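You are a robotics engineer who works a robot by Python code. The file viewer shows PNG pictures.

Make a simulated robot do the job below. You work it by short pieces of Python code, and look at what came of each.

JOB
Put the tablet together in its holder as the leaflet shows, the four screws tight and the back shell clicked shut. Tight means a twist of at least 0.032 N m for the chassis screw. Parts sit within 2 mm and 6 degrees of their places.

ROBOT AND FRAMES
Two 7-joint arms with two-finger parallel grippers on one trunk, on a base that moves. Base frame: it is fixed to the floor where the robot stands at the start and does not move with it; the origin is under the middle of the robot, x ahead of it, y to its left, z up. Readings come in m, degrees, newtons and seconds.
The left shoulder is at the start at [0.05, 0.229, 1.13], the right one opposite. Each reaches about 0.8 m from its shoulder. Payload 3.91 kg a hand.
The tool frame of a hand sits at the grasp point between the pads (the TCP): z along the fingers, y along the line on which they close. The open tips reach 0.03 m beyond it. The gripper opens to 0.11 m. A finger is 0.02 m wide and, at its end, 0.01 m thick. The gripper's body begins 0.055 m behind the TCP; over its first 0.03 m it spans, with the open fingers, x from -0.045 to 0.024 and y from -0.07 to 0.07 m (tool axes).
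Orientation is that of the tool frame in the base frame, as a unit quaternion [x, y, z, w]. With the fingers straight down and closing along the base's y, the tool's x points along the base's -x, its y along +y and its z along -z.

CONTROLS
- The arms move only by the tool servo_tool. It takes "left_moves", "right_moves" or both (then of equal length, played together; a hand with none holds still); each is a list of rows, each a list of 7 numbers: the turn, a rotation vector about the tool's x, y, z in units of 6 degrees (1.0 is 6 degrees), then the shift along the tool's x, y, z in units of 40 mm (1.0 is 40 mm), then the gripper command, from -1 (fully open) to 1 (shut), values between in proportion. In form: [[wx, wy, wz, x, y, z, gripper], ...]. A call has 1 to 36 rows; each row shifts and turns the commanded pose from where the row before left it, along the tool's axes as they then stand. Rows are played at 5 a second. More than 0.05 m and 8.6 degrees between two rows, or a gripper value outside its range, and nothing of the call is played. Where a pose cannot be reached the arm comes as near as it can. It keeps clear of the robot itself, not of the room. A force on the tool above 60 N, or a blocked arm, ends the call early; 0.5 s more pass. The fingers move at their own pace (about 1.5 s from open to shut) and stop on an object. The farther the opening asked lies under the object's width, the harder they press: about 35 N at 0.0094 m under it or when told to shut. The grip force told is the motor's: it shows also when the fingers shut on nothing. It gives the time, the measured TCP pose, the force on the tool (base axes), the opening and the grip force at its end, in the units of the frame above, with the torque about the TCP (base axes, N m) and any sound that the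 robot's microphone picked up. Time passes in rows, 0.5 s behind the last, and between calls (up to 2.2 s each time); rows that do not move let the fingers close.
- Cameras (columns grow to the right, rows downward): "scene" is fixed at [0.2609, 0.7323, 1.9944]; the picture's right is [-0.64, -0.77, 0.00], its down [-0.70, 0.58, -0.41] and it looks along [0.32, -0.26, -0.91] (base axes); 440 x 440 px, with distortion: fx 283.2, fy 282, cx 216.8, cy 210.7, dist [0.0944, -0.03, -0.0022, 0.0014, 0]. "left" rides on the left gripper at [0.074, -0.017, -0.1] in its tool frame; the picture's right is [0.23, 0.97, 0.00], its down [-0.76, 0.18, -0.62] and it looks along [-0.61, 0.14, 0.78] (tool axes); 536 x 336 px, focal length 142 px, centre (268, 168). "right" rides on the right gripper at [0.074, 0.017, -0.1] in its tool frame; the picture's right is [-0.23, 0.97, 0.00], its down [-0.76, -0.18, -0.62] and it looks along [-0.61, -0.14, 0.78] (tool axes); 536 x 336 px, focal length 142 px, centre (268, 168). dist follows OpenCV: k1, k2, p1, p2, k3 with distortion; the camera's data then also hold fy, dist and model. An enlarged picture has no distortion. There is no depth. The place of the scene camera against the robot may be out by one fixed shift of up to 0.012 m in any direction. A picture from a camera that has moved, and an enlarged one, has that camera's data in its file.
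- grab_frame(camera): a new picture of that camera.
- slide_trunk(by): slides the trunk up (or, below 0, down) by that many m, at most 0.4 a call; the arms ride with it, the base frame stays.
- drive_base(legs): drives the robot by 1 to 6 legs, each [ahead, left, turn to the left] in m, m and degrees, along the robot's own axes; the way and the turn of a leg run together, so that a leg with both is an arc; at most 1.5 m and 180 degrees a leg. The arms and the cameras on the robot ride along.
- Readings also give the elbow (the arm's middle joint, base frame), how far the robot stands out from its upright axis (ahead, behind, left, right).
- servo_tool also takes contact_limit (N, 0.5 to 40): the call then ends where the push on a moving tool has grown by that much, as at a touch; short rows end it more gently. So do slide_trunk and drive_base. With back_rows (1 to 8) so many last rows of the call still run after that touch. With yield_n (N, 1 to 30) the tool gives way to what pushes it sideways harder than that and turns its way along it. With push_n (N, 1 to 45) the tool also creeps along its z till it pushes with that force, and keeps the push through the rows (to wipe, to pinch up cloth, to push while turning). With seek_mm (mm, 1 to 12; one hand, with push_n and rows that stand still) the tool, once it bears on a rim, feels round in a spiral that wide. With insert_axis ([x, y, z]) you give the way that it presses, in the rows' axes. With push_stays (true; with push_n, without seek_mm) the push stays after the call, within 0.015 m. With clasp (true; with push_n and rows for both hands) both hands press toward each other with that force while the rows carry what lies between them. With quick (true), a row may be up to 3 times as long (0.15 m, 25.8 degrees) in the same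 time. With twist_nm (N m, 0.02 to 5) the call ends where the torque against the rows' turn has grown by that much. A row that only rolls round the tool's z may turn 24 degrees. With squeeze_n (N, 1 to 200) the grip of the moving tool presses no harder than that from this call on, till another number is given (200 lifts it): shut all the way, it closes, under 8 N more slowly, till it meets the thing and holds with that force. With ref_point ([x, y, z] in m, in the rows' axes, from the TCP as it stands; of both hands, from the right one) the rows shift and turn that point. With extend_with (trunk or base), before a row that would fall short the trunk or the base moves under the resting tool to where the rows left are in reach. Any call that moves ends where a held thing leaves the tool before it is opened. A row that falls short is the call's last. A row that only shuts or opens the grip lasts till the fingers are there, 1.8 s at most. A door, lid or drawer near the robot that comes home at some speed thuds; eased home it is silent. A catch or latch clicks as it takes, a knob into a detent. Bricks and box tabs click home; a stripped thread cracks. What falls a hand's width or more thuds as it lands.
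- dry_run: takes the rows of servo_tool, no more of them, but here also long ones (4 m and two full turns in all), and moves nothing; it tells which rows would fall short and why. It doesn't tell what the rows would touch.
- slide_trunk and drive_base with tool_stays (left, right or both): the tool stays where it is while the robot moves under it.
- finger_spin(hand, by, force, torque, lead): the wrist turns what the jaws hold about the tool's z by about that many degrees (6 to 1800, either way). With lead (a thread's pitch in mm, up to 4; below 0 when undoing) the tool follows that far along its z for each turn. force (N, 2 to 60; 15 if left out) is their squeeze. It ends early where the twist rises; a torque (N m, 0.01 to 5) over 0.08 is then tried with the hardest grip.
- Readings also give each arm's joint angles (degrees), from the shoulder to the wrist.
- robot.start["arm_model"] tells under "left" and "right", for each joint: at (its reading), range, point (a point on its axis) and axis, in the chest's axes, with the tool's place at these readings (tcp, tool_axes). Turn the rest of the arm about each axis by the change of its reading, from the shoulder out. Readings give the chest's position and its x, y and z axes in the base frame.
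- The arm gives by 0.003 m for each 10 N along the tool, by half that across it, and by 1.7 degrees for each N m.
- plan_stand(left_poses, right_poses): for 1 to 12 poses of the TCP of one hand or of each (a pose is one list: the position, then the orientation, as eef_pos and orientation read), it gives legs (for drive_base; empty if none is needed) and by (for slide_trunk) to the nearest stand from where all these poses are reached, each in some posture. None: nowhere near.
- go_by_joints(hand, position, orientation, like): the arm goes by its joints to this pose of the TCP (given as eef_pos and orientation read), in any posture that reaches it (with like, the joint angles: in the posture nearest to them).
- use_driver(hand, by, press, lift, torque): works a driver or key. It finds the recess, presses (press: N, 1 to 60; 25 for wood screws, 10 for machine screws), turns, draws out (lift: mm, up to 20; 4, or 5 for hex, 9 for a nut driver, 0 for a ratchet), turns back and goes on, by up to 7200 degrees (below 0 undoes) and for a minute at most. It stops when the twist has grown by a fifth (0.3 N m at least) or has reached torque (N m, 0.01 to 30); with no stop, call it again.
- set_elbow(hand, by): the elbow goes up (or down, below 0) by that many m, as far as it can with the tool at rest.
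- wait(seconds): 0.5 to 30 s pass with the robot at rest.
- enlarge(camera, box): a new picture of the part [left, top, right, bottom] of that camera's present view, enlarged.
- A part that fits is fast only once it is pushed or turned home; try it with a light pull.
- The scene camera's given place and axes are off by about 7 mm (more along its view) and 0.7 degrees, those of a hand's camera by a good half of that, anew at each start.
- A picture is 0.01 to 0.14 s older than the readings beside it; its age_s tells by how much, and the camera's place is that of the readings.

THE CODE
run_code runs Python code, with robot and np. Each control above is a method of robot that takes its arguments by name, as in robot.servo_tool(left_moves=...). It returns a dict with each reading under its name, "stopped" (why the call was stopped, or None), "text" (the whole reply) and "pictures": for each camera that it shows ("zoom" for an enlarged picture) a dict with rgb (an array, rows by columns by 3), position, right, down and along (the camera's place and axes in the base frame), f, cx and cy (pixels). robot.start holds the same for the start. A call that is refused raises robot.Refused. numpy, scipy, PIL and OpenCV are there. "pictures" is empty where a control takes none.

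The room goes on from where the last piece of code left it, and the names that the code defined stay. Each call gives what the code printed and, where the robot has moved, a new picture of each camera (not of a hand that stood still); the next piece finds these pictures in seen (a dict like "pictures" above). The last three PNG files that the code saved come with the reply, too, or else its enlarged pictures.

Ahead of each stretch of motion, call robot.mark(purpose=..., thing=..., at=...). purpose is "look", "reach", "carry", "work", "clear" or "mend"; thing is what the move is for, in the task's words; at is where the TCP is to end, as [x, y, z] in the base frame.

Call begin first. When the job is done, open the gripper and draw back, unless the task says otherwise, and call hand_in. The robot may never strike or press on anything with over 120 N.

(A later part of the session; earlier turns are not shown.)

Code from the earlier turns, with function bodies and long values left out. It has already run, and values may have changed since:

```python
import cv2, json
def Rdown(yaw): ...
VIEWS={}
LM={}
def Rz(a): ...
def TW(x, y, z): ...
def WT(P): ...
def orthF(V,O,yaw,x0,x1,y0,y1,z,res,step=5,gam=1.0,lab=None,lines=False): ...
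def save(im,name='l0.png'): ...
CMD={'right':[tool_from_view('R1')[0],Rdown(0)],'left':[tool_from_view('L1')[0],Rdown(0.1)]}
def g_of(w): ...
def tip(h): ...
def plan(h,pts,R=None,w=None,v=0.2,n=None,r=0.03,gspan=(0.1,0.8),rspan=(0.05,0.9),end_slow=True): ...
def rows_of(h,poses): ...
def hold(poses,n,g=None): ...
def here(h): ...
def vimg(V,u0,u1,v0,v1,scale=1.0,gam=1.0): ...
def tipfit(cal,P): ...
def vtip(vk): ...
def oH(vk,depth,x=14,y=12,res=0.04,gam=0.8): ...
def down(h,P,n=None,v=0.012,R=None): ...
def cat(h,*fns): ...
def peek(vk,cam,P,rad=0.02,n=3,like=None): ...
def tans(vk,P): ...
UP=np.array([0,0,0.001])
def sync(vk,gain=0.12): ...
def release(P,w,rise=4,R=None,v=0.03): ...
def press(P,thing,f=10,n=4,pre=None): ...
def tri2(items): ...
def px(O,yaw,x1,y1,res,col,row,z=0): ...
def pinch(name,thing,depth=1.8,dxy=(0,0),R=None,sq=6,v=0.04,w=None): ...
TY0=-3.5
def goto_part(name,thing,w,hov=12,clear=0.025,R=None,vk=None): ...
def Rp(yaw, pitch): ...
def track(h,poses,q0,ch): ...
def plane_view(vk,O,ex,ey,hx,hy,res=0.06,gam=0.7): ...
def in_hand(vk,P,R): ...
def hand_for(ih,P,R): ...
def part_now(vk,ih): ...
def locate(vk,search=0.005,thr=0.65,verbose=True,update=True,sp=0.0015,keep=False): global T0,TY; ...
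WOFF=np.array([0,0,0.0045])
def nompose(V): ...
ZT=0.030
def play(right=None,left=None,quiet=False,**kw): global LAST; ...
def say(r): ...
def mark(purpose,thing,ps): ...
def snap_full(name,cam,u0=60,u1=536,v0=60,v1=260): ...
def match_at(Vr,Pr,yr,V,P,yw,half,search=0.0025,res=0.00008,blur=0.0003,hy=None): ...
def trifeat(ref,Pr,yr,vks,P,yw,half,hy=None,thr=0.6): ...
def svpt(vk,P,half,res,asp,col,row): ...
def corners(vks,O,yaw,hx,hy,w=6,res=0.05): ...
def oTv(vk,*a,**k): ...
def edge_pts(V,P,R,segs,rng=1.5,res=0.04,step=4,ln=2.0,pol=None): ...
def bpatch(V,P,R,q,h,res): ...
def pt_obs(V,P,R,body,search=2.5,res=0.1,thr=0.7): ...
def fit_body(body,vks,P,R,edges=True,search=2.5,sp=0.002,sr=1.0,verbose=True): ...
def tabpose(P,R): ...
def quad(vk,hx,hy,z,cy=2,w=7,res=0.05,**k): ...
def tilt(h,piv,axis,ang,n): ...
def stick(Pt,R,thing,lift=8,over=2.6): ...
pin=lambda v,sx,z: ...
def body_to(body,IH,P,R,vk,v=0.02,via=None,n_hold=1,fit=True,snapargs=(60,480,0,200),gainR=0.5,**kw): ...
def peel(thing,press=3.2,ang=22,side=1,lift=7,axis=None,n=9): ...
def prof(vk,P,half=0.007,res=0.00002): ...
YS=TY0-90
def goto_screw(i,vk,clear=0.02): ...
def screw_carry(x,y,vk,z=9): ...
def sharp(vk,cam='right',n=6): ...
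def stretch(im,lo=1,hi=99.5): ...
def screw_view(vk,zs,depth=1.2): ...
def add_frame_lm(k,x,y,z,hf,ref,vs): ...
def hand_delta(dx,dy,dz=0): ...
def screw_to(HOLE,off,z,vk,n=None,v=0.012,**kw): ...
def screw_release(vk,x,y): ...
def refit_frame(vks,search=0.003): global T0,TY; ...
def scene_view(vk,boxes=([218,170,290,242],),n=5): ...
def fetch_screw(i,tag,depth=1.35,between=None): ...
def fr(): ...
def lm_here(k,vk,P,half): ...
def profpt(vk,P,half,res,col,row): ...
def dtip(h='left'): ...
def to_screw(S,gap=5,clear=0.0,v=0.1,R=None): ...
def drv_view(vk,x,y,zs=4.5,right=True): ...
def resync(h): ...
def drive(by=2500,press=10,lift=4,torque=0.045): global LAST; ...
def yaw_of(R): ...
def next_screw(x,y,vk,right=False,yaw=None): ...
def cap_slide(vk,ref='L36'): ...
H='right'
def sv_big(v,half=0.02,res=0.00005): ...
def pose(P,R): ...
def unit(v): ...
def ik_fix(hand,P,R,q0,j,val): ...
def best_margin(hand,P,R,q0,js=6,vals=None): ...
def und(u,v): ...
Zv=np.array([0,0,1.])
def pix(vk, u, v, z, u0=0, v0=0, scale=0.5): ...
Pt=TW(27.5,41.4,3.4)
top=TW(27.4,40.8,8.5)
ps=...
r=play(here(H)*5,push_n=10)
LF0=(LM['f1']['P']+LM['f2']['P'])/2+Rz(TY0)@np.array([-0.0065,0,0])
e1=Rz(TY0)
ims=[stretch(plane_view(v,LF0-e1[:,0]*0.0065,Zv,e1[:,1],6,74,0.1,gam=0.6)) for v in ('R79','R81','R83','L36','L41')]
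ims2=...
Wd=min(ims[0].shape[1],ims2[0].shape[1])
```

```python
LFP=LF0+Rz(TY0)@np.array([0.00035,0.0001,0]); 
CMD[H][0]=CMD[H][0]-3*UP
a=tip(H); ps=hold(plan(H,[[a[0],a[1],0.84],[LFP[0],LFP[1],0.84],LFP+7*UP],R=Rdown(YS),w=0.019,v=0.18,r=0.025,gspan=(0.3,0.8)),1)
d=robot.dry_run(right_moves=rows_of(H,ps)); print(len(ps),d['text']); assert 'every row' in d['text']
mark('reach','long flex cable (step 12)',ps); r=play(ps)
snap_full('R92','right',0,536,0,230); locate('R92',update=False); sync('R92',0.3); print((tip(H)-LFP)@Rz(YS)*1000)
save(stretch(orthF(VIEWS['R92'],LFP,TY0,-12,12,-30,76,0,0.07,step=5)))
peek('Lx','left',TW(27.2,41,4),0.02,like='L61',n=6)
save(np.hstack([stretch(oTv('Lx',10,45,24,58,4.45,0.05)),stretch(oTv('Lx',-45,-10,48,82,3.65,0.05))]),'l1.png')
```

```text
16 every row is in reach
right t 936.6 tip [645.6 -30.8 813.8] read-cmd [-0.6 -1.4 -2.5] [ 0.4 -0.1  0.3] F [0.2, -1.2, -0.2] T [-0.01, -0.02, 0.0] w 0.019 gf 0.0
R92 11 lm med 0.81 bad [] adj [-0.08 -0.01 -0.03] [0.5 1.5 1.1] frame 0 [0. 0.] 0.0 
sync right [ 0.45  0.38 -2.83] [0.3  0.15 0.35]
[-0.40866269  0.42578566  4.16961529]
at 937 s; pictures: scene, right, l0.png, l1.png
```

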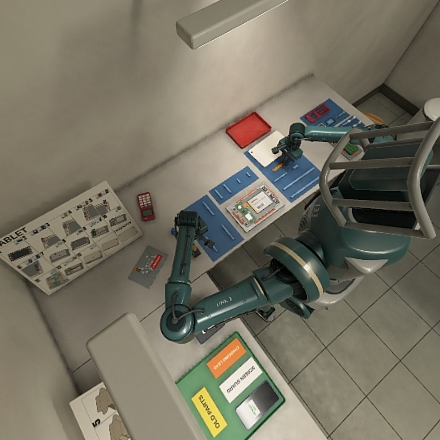

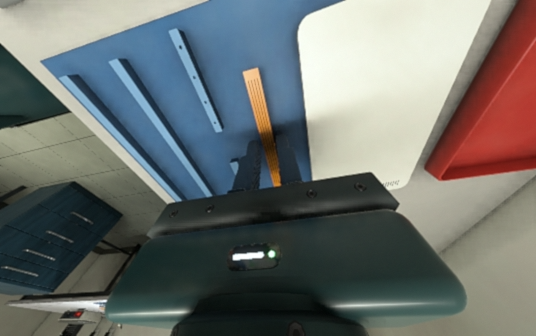

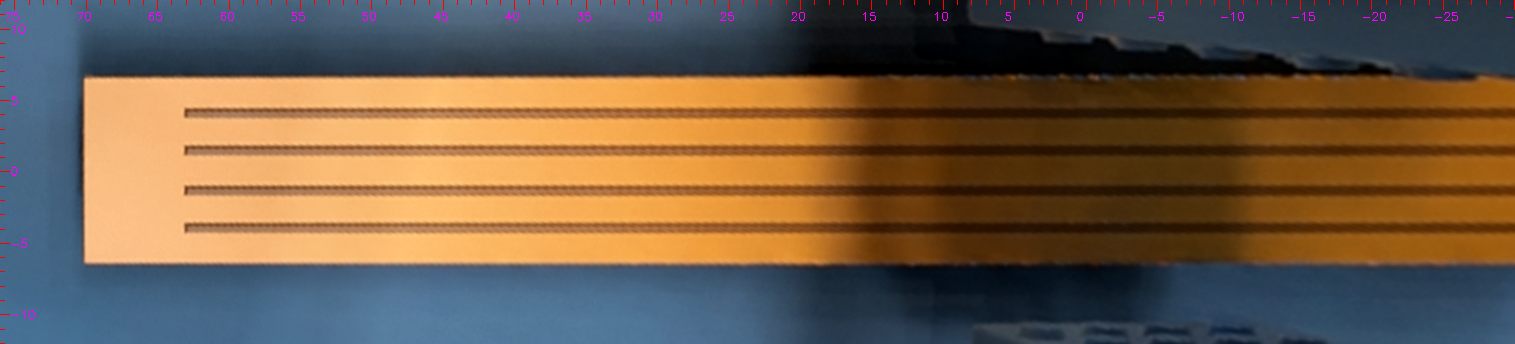

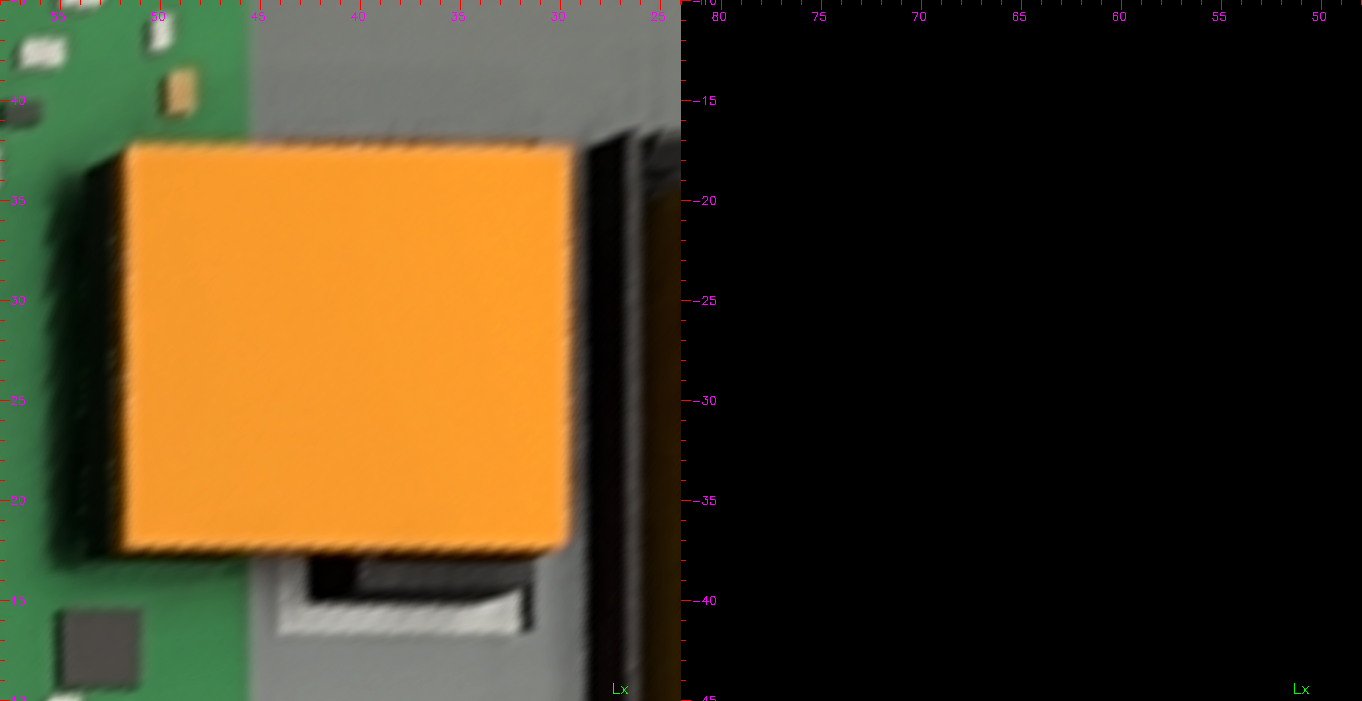

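```python
for k in ('f1','f2','f1b'): LM[k]['gone']=True
ps=hold(plan(H,[LFP-0.5*UP],R=Rdown(YS),n=2),1); mark('reach','long flex cable (step 12)',ps); r=play(ps)
snap_full('R93','right',0,536,0,230); locate('R93',update=False); sync('R93',0.2); print((tip(H)-LFP)@Rz(YS)*1000)
save(stretch(orthF(VIEWS['R93'],LFP,TY0,-12,12,-30,76,0,0.07,step=5)))
```

```text
right t 937.5 tip [645.6 -30.8 806.3] read-cmd [-0.3 -2.  -1.8] [ 0.4 -0.1  0.3] F [-0.1, 0.1, 0.8] T [0.02, 0.01, 0.0] w 0.019 gf 0.1
R93 10 lm med 0.72 bad [] adj [-0.08 -0.   -0.04] [-0.2  1.7  0.3] frame 0 [0. 0.] 0.0 
sync right [-0.22 -0.64 -0.22] [0.35 0.11 0.29]
[ 0.65573734 -0.1806505  -0.72098735]
at 937 s; pictures: scene, right, l0.png
```

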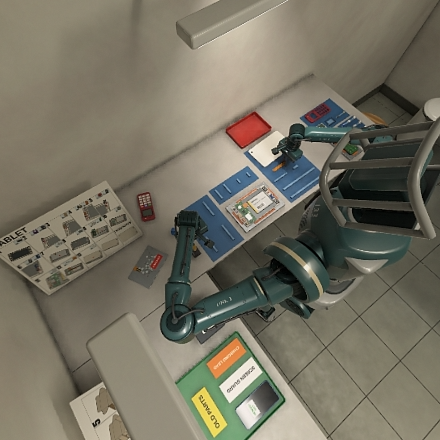

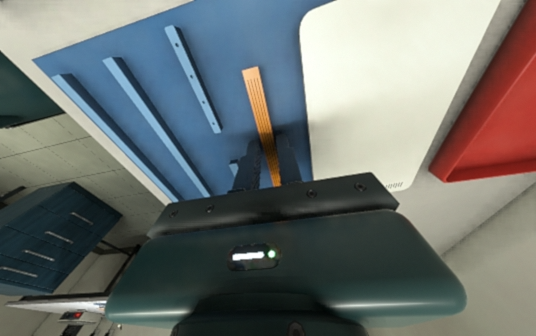

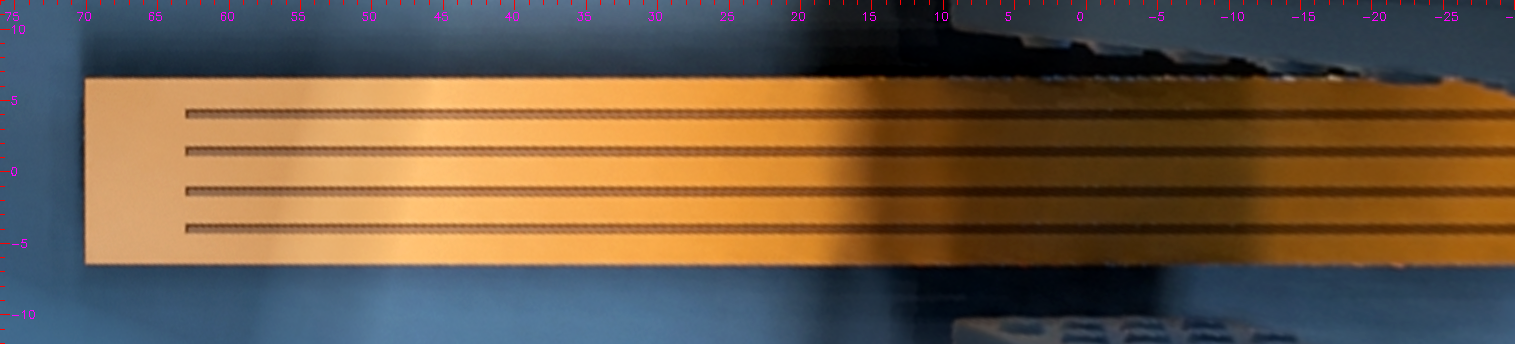

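```python
ps=hold(here(H),2,1.0)[1:]; r=play(ps,squeeze_n=7)
assert 0.011<r['right_width']<0.015
a=tip(H); Pt=TW(-10,-18.8,12)
ps=cat(H,lambda:plan(H,[a+8*UP],n=3),lambda:hold(plan(H,[[a[0],a[1],0.84],[Pt[0],Pt[1],0.84],Pt],R=Rdown(TY-90),v=0.15,r=0.025),1))
d=robot.dry_run(right_moves=rows_of(H,ps)); print(len(ps),d['text']); assert 'every row' in d['text']
mark('carry','long flex cable (step 12)',ps); r=play(ps)
snap_full('R94','right',0,536,0,230); locate('R94'); sync('R94',0.3); tz=WT(tip(H)); print(tz)
peek('Lx','left',TW(-10,-18,6),0.08,like='L61',n=4)
save(np.vstack([stretch(oTv(v,-24,4,-94,60,tz[2]+0.7,0.1)) for v in ('R94','Lx')]+[stretch(oTv(v,-24,4,-94,60,2.75,0.1)) for v in ('R94','L47','L36')]))
```

```text
right t 938.4 tip [645.4 -31.4 806. ] read-cmd [-0.4 -0.8 -1.6] [ 0.2 -0.3  0. ] F [0.5, 0.0, -0.4] T [0.03, 0.02, 0.0] w 0.0124 gf 8.8
19 every row is in reach
right t 942.5 tip [557.2 214.  823.1] read-cmd [-0.6  0.  -0.9] [ 0.2 -0.1 -0. ] F [0.4, 0.1, -0.6] T [-0.04, -0.01, 0.01] w 0.0124 gf 8.6
R94 4 lm med 0.32 bad [] adj [0.05 0.08 0.  ] [1.8 1.  1.5] frame 2 [-0.19  0.12] 0.02 
sync right [0.46 0.59 0.11] [ 0.14 -0.04  0.07]
[ -9.57743118 -18.18316169  12.11234983]
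at 943 s; pictures: scene, right, l0.png
```

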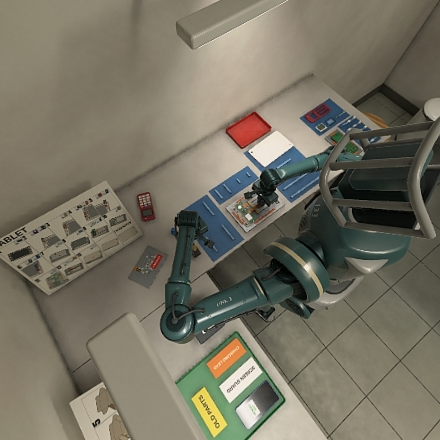

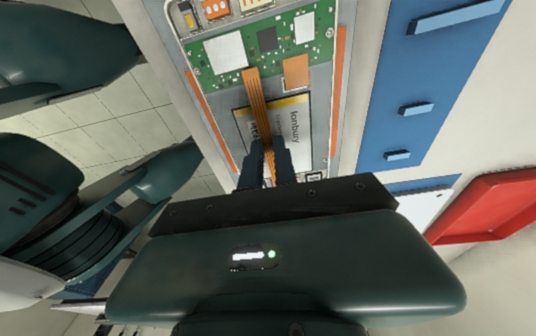

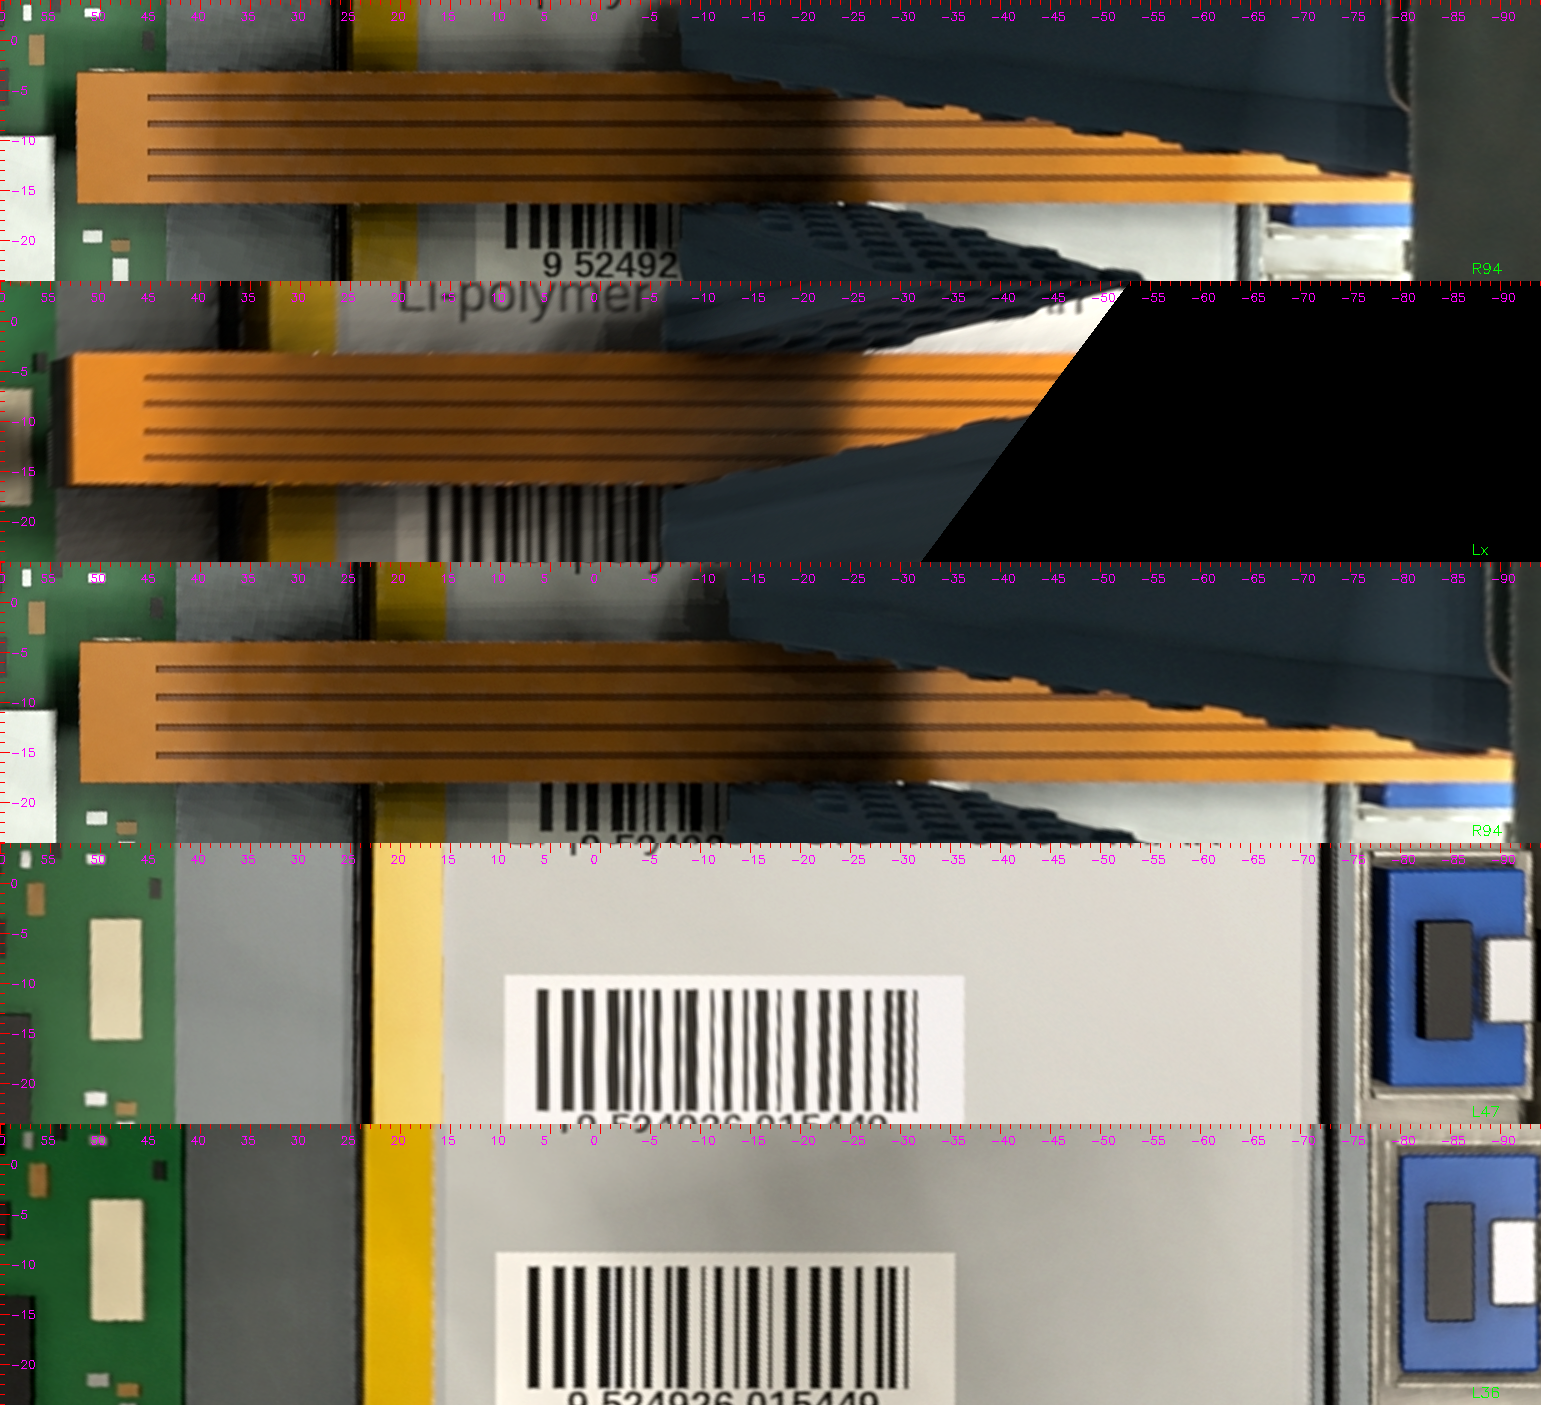

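```python
Pt=TW(tz[0],tz[1]-0.45,4.5); R0=CMD[H][1]; Rv=vtip('R94')[1]
ps=hold(plan(H,[Pt+4*UP,Pt],R=R0,n=4,r=0.002),1); mark('carry','long flex cable (step 12)',ps); r=play(ps,contact_limit=2.0)
if r['stopped']: resync(H)
snap_full('R95','right',0,536,0,230); locate('R95'); sync('R95',0.0); tz=WT(tip(H)); print(tz)
peek('Lx','left',TW(-10,10,6),0.06,like='L61',n=4)
save(np.vstack([stretch(oTv(v,-24,4,-94,60,tz[2]+0.5,0.1)) for v in ('R95','Lx')]+[stretch(oTv(v,-24,4,-94,60,2.75,0.1)) for v in ('R95',)]))
```

```text
right t 944.1 tip [557.7 214.1 815.6] read-cmd [-1.4 -1.   0.5] [ 0.2 -0.1 -0. ] F [-0.7, -0.3, 0.6] T [0.01, 0.0, 0.0] w 0.0124 gf 9.1
>> stopped in row 5 (right hand): the force on the tool changed by as much as was asked; the commanded pose now lies on the row's line, as far along as the tool got
R95 3 lm med 0.11 bad [] adj [0.06 0.02 0.02] [ 0.6  1.5 -0.3] frame 1 [ 0.07 -0.  ] -0.02 
sync right [1.51 1.25 0.31] [-0.12 -0.    0.04]
[ -9.39378063 -18.29198429   5.30483826]
at 944 s; pictures: scene, right, l0.png
```

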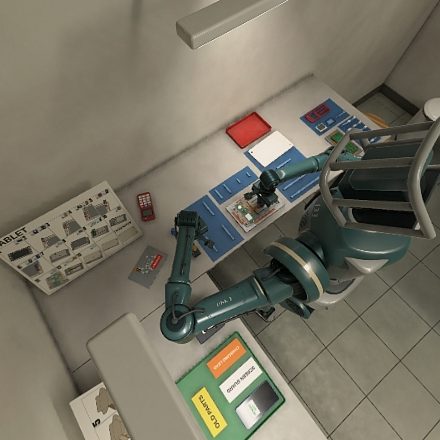

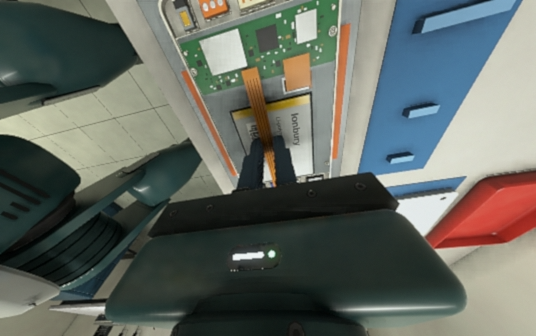

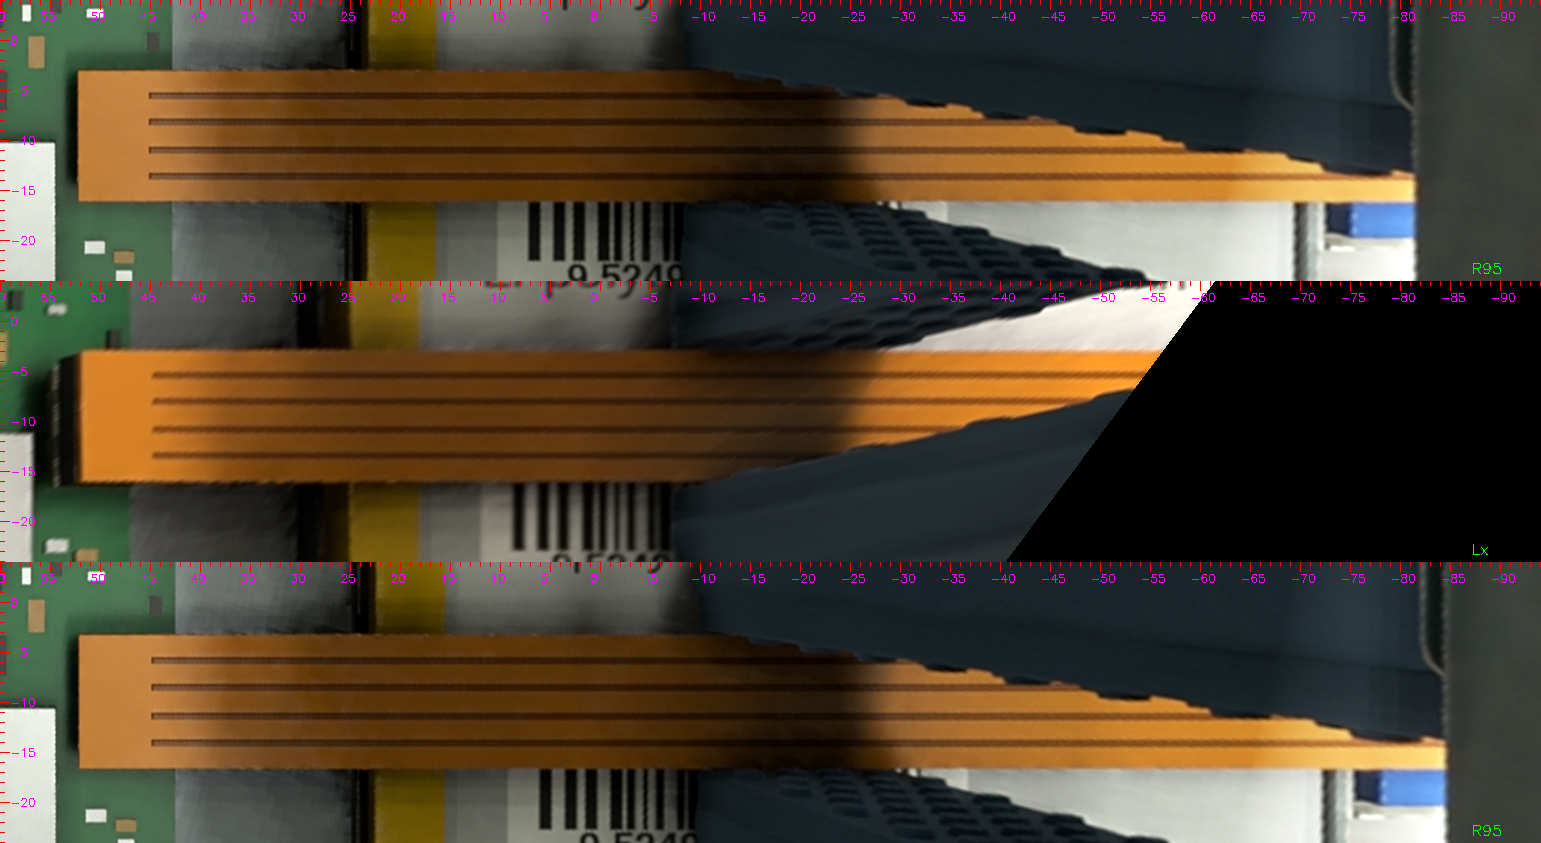

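```python
a=tip(H)
ps=cat(H,lambda:hold(down(H,a+hand_delta(0.15,-0.1,0.1),n=1),2,g_of(0.0165)),lambda:plan(H,[a+5*UP],n=2)); r=play(ps)
snap_full('R96','right',0,536,0,230); locate('R96'); sync('R96',0.1); tz=WT(tip(H)); print(tz)
peek('Lx','left',TW(-10,10,6),0.06,like='L61',n=4)
save(np.vstack([stretch(oTv(v,-24,4,-94,60,4.9,0.1)) for v in ('R96','Lx')]))
```

```text
right t 945.6 tip [557.9 214.5 821.4] read-cmd [-1.4 -0.1 -0.8] [-0.1 -0.1 -0. ] F [-0.8, -0.6, -0.6] T [0.01, 0.01, 0.02] w 0.0166 gf 0.1
R96 3 lm med 0.17 bad [] adj [ 0.06  0.02 -0.04] [ 1.  1. -1.] frame 1 [-0.01  0.02] 0.0 
sync right [-0.22  0.05 -0.42] [-0.02 -0.05  0.05]
[ -9.61571481 -18.25384903   9.88637616]
at 946 s; pictures: scene, right, l0.png
```

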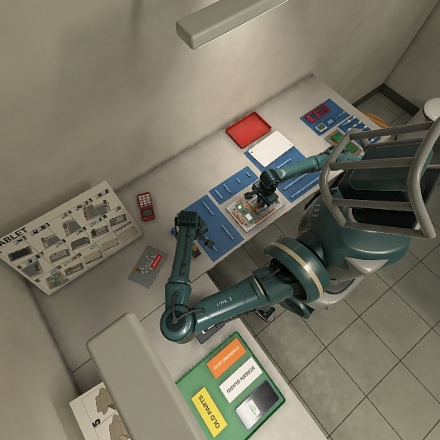

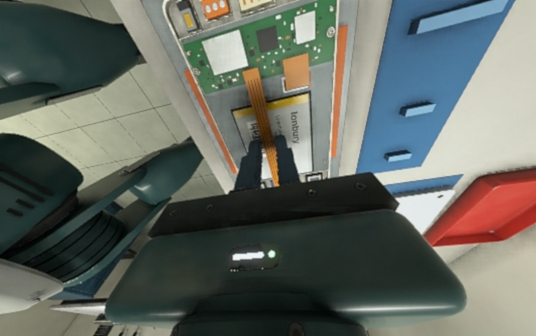

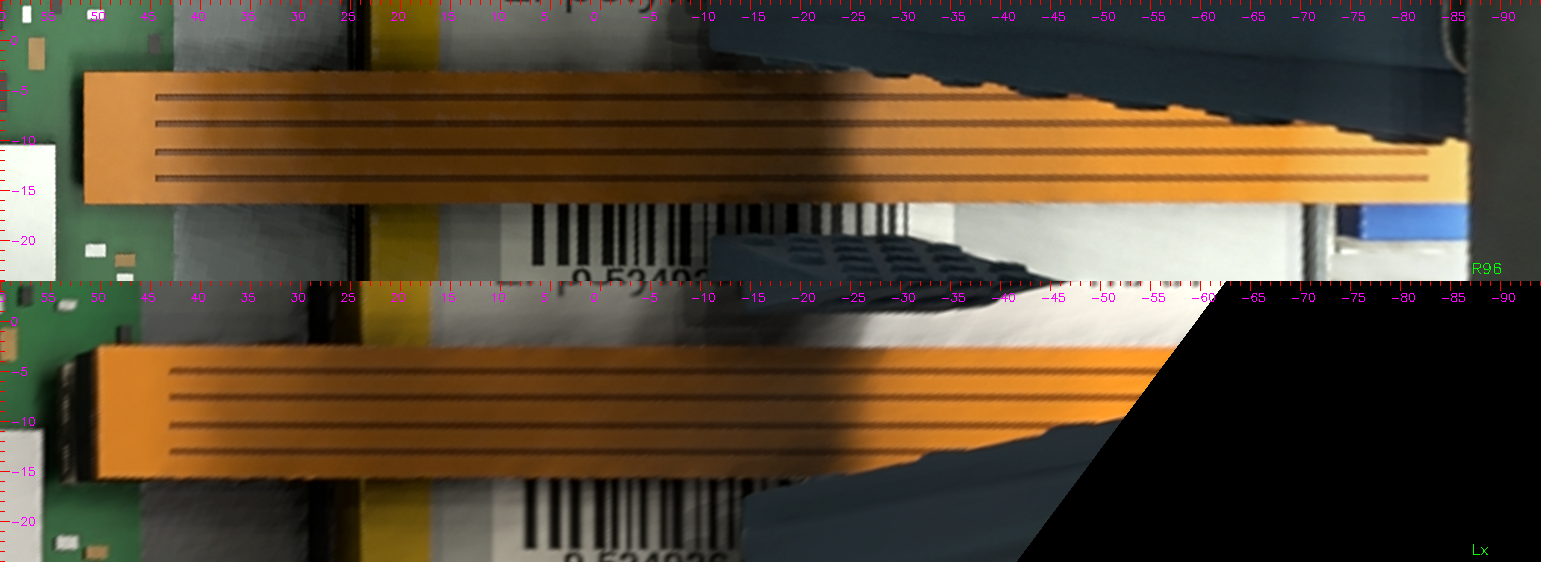

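```python
def press_at(x,y,ztop,thing,f=10,n=5,clear=4,first=False):
    a=tip(H); Pt=TW(x,y,ztop+1.6); z=max(a[2],Pt[2]+clear/1000)
    ps=plan(H,[[a[0],a[1],z],[Pt[0],Pt[1],z],Pt],R=Rdown(TY-90),w=0.002,v=0.1,r=0.005,gspan=(0.05,0.6))
    mark('work',thing,ps); play(hold(ps,1))
    r=play(here(H)*n,push_n=f); print(' pressed at',WT(np.array(r[H+'_eef_pos'])-WOFF+CMD[H][1][:,2]*ZT).round(2)); return r
r=press_at(-9.65,47.5,6.1,'long flex cable (step 12)')
snap_full('R97','right',0,536,0,230); locate('R97'); print(WT(vtip('R97')[0]))
peek('Lx','left',TW(-10,20,6),0.06,like='L61',n=4)
save(np.vstack([stretch(oTv(v,-24,4,-94,60,4.9,0.1)) for v in ('R97','Lx')]))
save(stretch(plane_view('Lx',TW(-9.65,51.8,2.65),np.array([0,0,1.]),Rz(TY)[:,0],8,16,0.03)),'l1.png')
```

```text
right t 947.3 tip [561.1 280.2 818.8] read-cmd [-0.3 -1.8  0.2] [ 0.1 -0.1  0.2] F [-0.5, -0.9, -0.2] T [0.02, -0.01, 0.01] w 0.0 gf 7.7
right t 948.5 tip [561.1 280.2 818.8] read-cmd [-0.1  0.  -1.5] [ 0.2 -0.2 -0. ] F [-1.3, -2.1, 9.6] T [-0.06, 0.03, -0.06] w 0.0 gf 7.7
>> heard: snap
 pressed at [-9.78 47.51  6.2 ]
R97 10 lm med 0.53 bad ['o1'] adj [ 0.06 -0.09 -0.01] [0.5 2.5 0.2] frame 4 [0.16 0.05] -0.03 updated
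[-9.26914694 47.96845548  5.88090089]
at 949 s; pictures: scene, right, l0.png, l1.png
```

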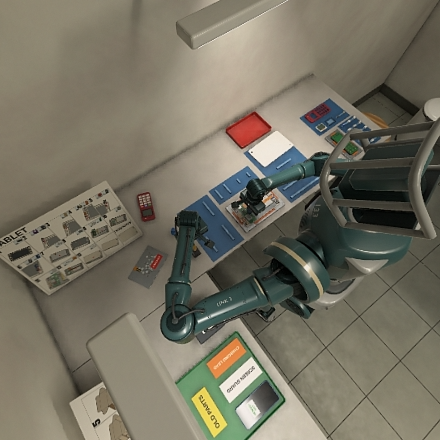

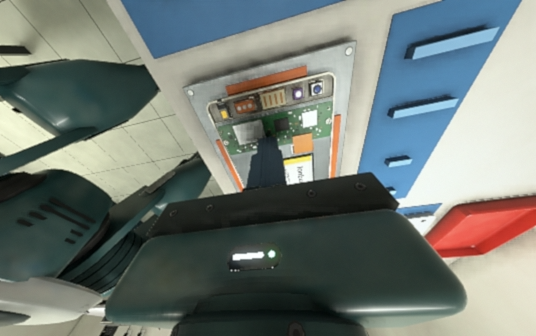

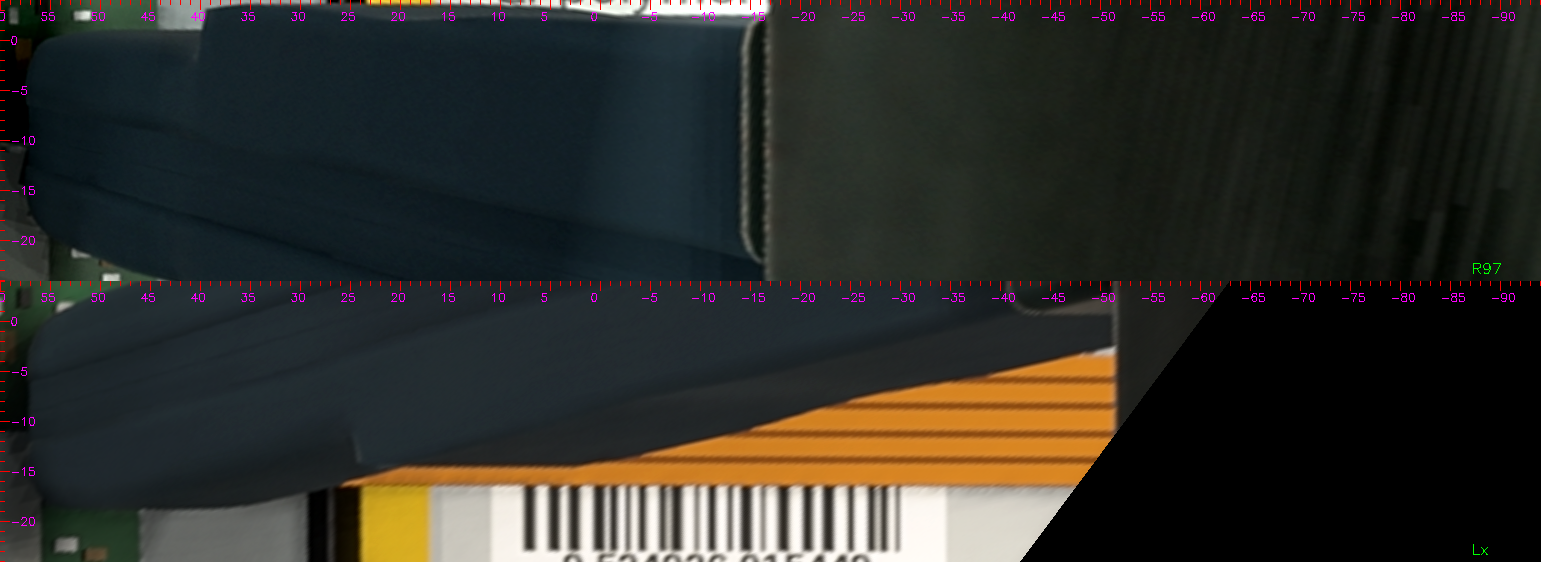

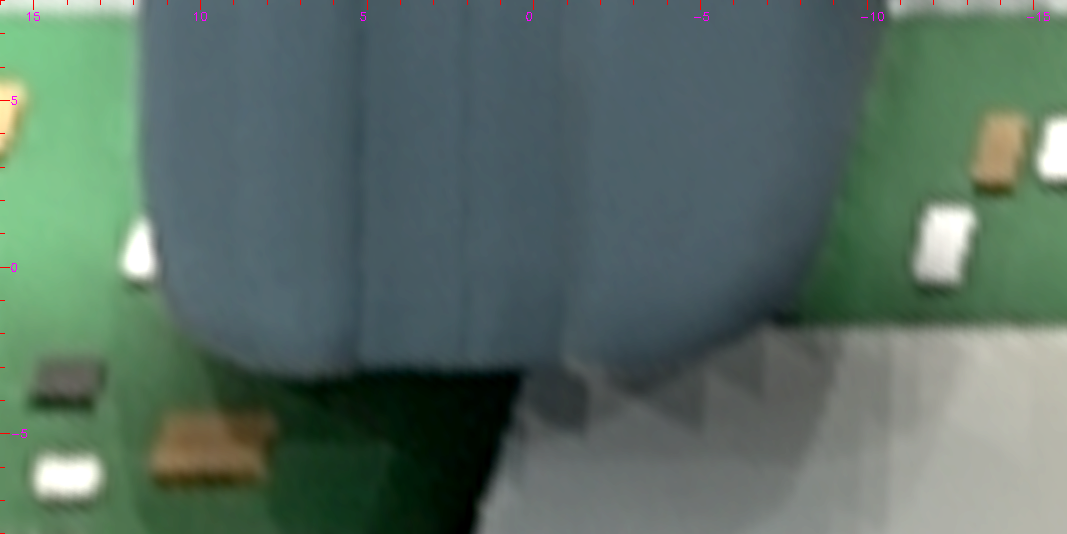

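```python
sync('R97',0.1); CMD[H][0]=CMD[H][0]-4.5*UP
a=tip(H); Pt=TW(-9.7,-83.5,9.5); z=T0[2]+0.016
ps=hold(plan(H,[[a[0],a[1],z],[Pt[0],Pt[1],z],Pt],R=Rdown(TY-90),v=0.14,r=0.008),1); mark('work','long flex cable (step 12)',ps); play(ps)
snap_full('R98','right',0,536,0,230); locate('R98'); sync('R98',0.2); print(WT(tip(H)))
peek('Lx','left',TW(-10,20,6),0.06,like='L61',n=4)
save(np.vstack([stretch(oTv(v,-24,4,-94,60,4.8,0.1)) for v in ('R98','Lx')]))
save(stretch(plane_view('Lx',TW(-9.65,51.8,2.65),np.array([0,0,1.]),Rz(TY)[:,0],8,16,0.03)),'l1.png')
```

```text
sync right [ 0.58  0.5  -1.82] [ 0.06 -0.22  0.06]
right t 950.5 tip [554.2 149.4 820.6] read-cmd [-1.2 -1.4 -0.6] [ 0.2 -0.1  0.2] F [0.1, 0.2, 0.8] T [0.0, 0.04, 0.01] w 0.0 gf 8.0
R98 9 lm med 0.72 bad [] adj [-0.04  0.07 -0.07] [0.9 1.6 0.7] frame 3 [-0.13  0.23] -0.06 
sync right [-0.06 -0.23  0.66] [0.1  0.03 0.1 ]
[ -9.74992471 -83.73188585  10.16234175]
at 951 s; pictures: scene, right, l0.png, l1.png
```

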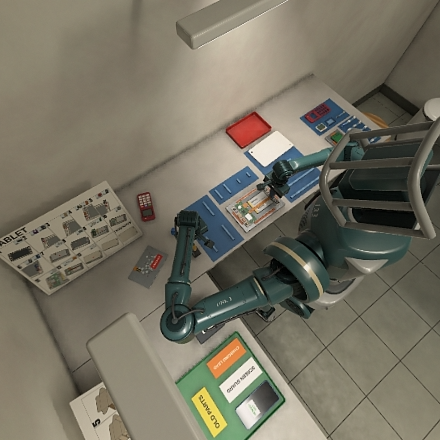

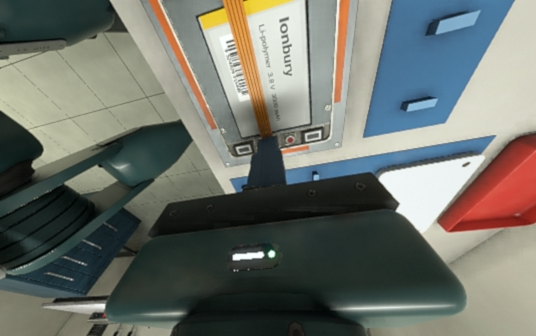

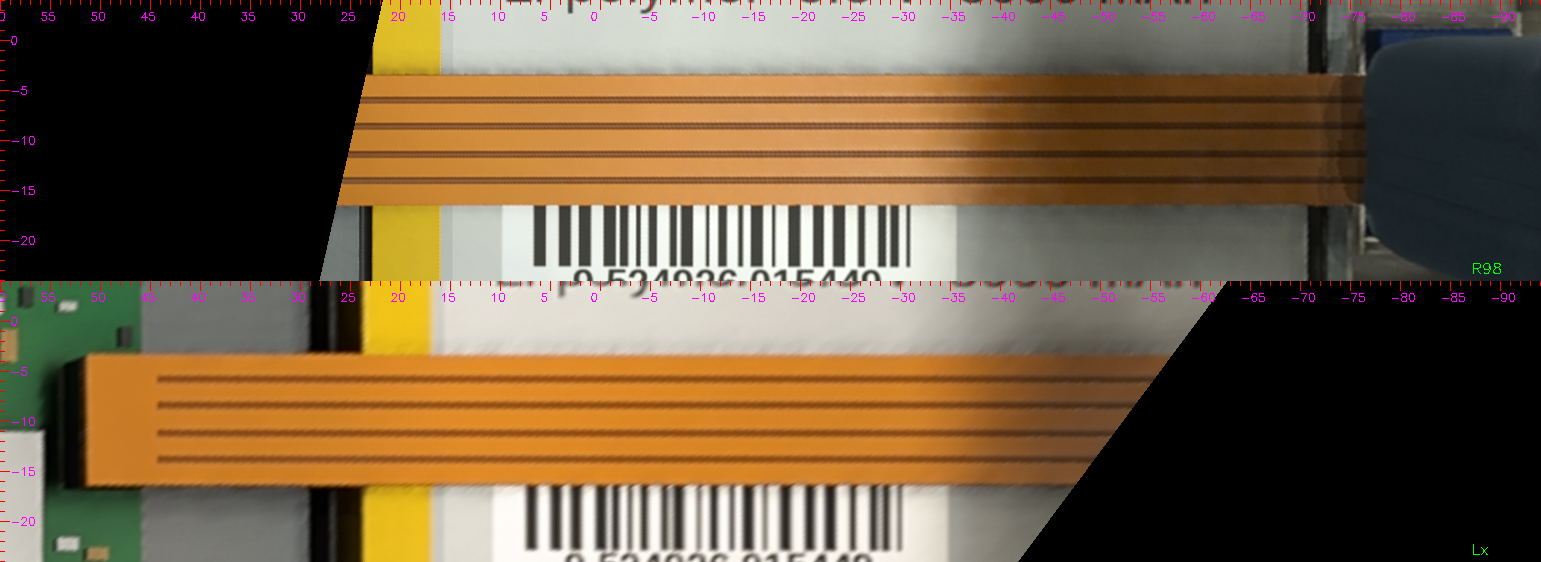

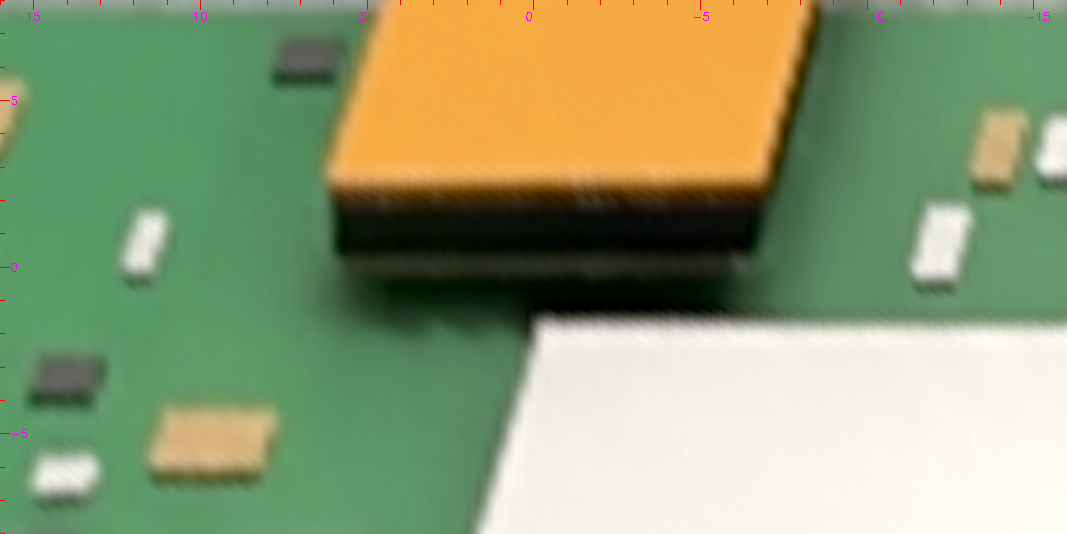

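```python
ps=plan(H,[TW(-9.7,-83.5,6.8)],n=2); play(ps)
r=play(here(H)*5,push_n=10); print(' pressed at',WT(np.array(r[H+'_eef_pos'])-WOFF+CMD[H][1][:,2]*ZT).round(2))
snap_full('R99','right',0,536,0,230); locate('R99'); print(WT(vtip('R99')[0]))
save(vimg(VIEWS['R99'],0,536,0,230,0.5))
```

```text
right t 951.4 tip [554.2 149.4 817.9] read-cmd [-1.  -0.4 -0.1] [ 0.2 -0.1  0.2] F [0.3, -0.5, -0.2] T [0.01, 0.01, -0.04] w 0.0 gf 8.1
right t 952.5 tip [554.2 149.4 817.9] read-cmd [-1.3 -1.3  0.3] [ 0.1 -0.2  0.2] F [-1.7, -0.6, 10.1] T [-0.02, 0.04, -0.03] w 0.0 gf 7.5
 pressed at [-10.91 -84.88   7.1 ]
R99 9 lm med 0.87 bad [] adj [ 0.01  0.06 -0.03] [ 0.9  2.4 -0.8] frame 3 [-0.12  0.34] -0.05 
[ -9.50835423 -83.54490184   5.92818012]
at 953 s; pictures: scene, right, l0.png
```

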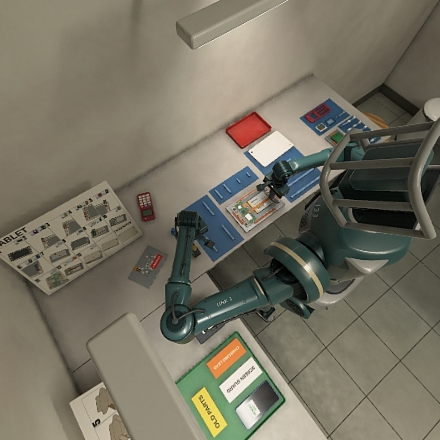

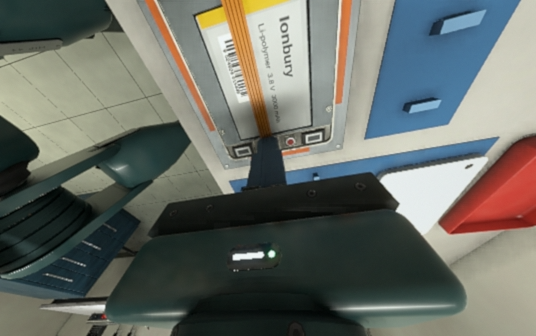

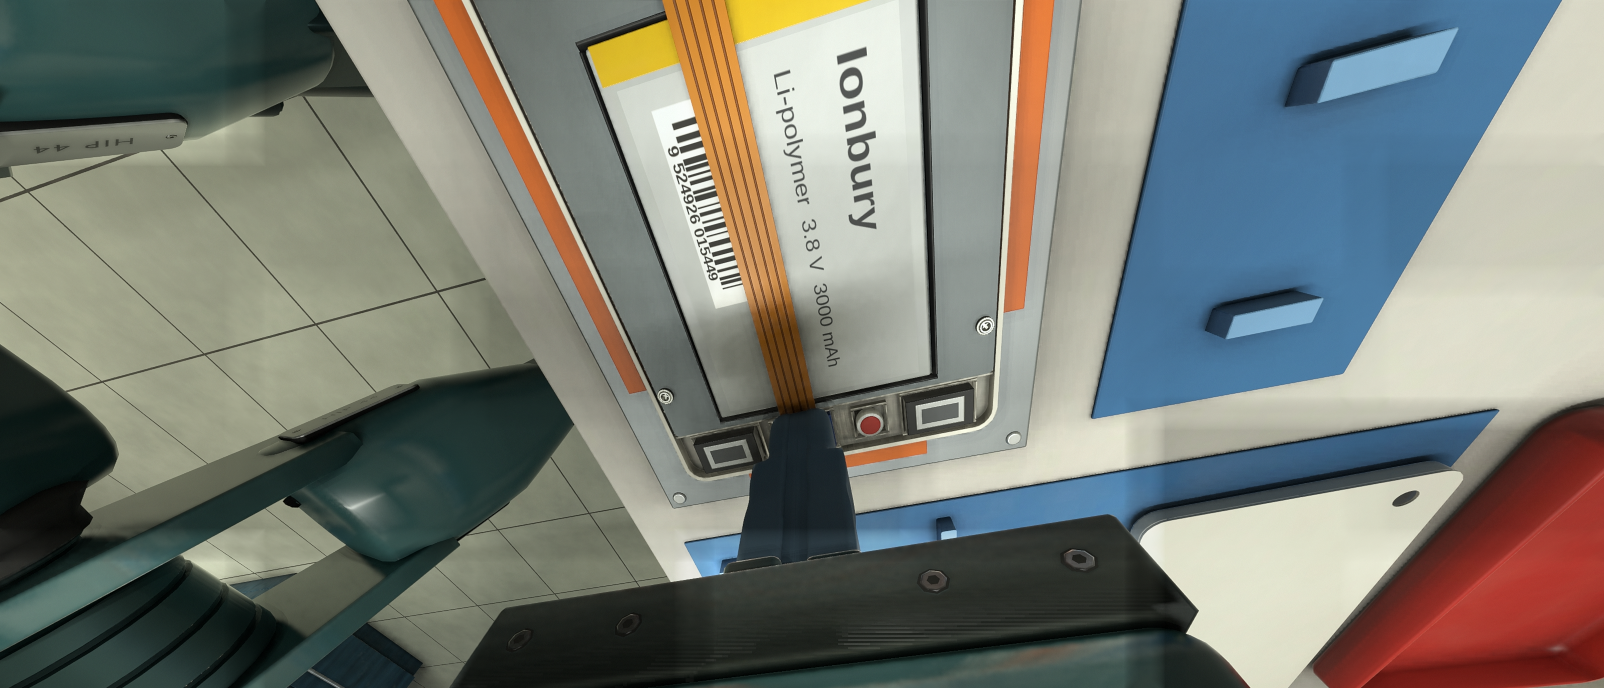

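```python
SH0=np.array([0.77,-0.045,0.812])
vs=['L36','L40','L41','L51','L53','L56','R92','R84']
ims=[cv2.putText(orthF(VIEWS[v],np.r_[SH0[:2],0],TY0,-80,80,-120,120,812,0.33,step=20),v,(20,40),0,0.6,(255,0,0),2) for v in vs]
save(np.vstack([np.hstack(ims[i:i+2]) for i in (0,2,4,6)]))
```

```text
at 953 s; pictures: l0.png
```

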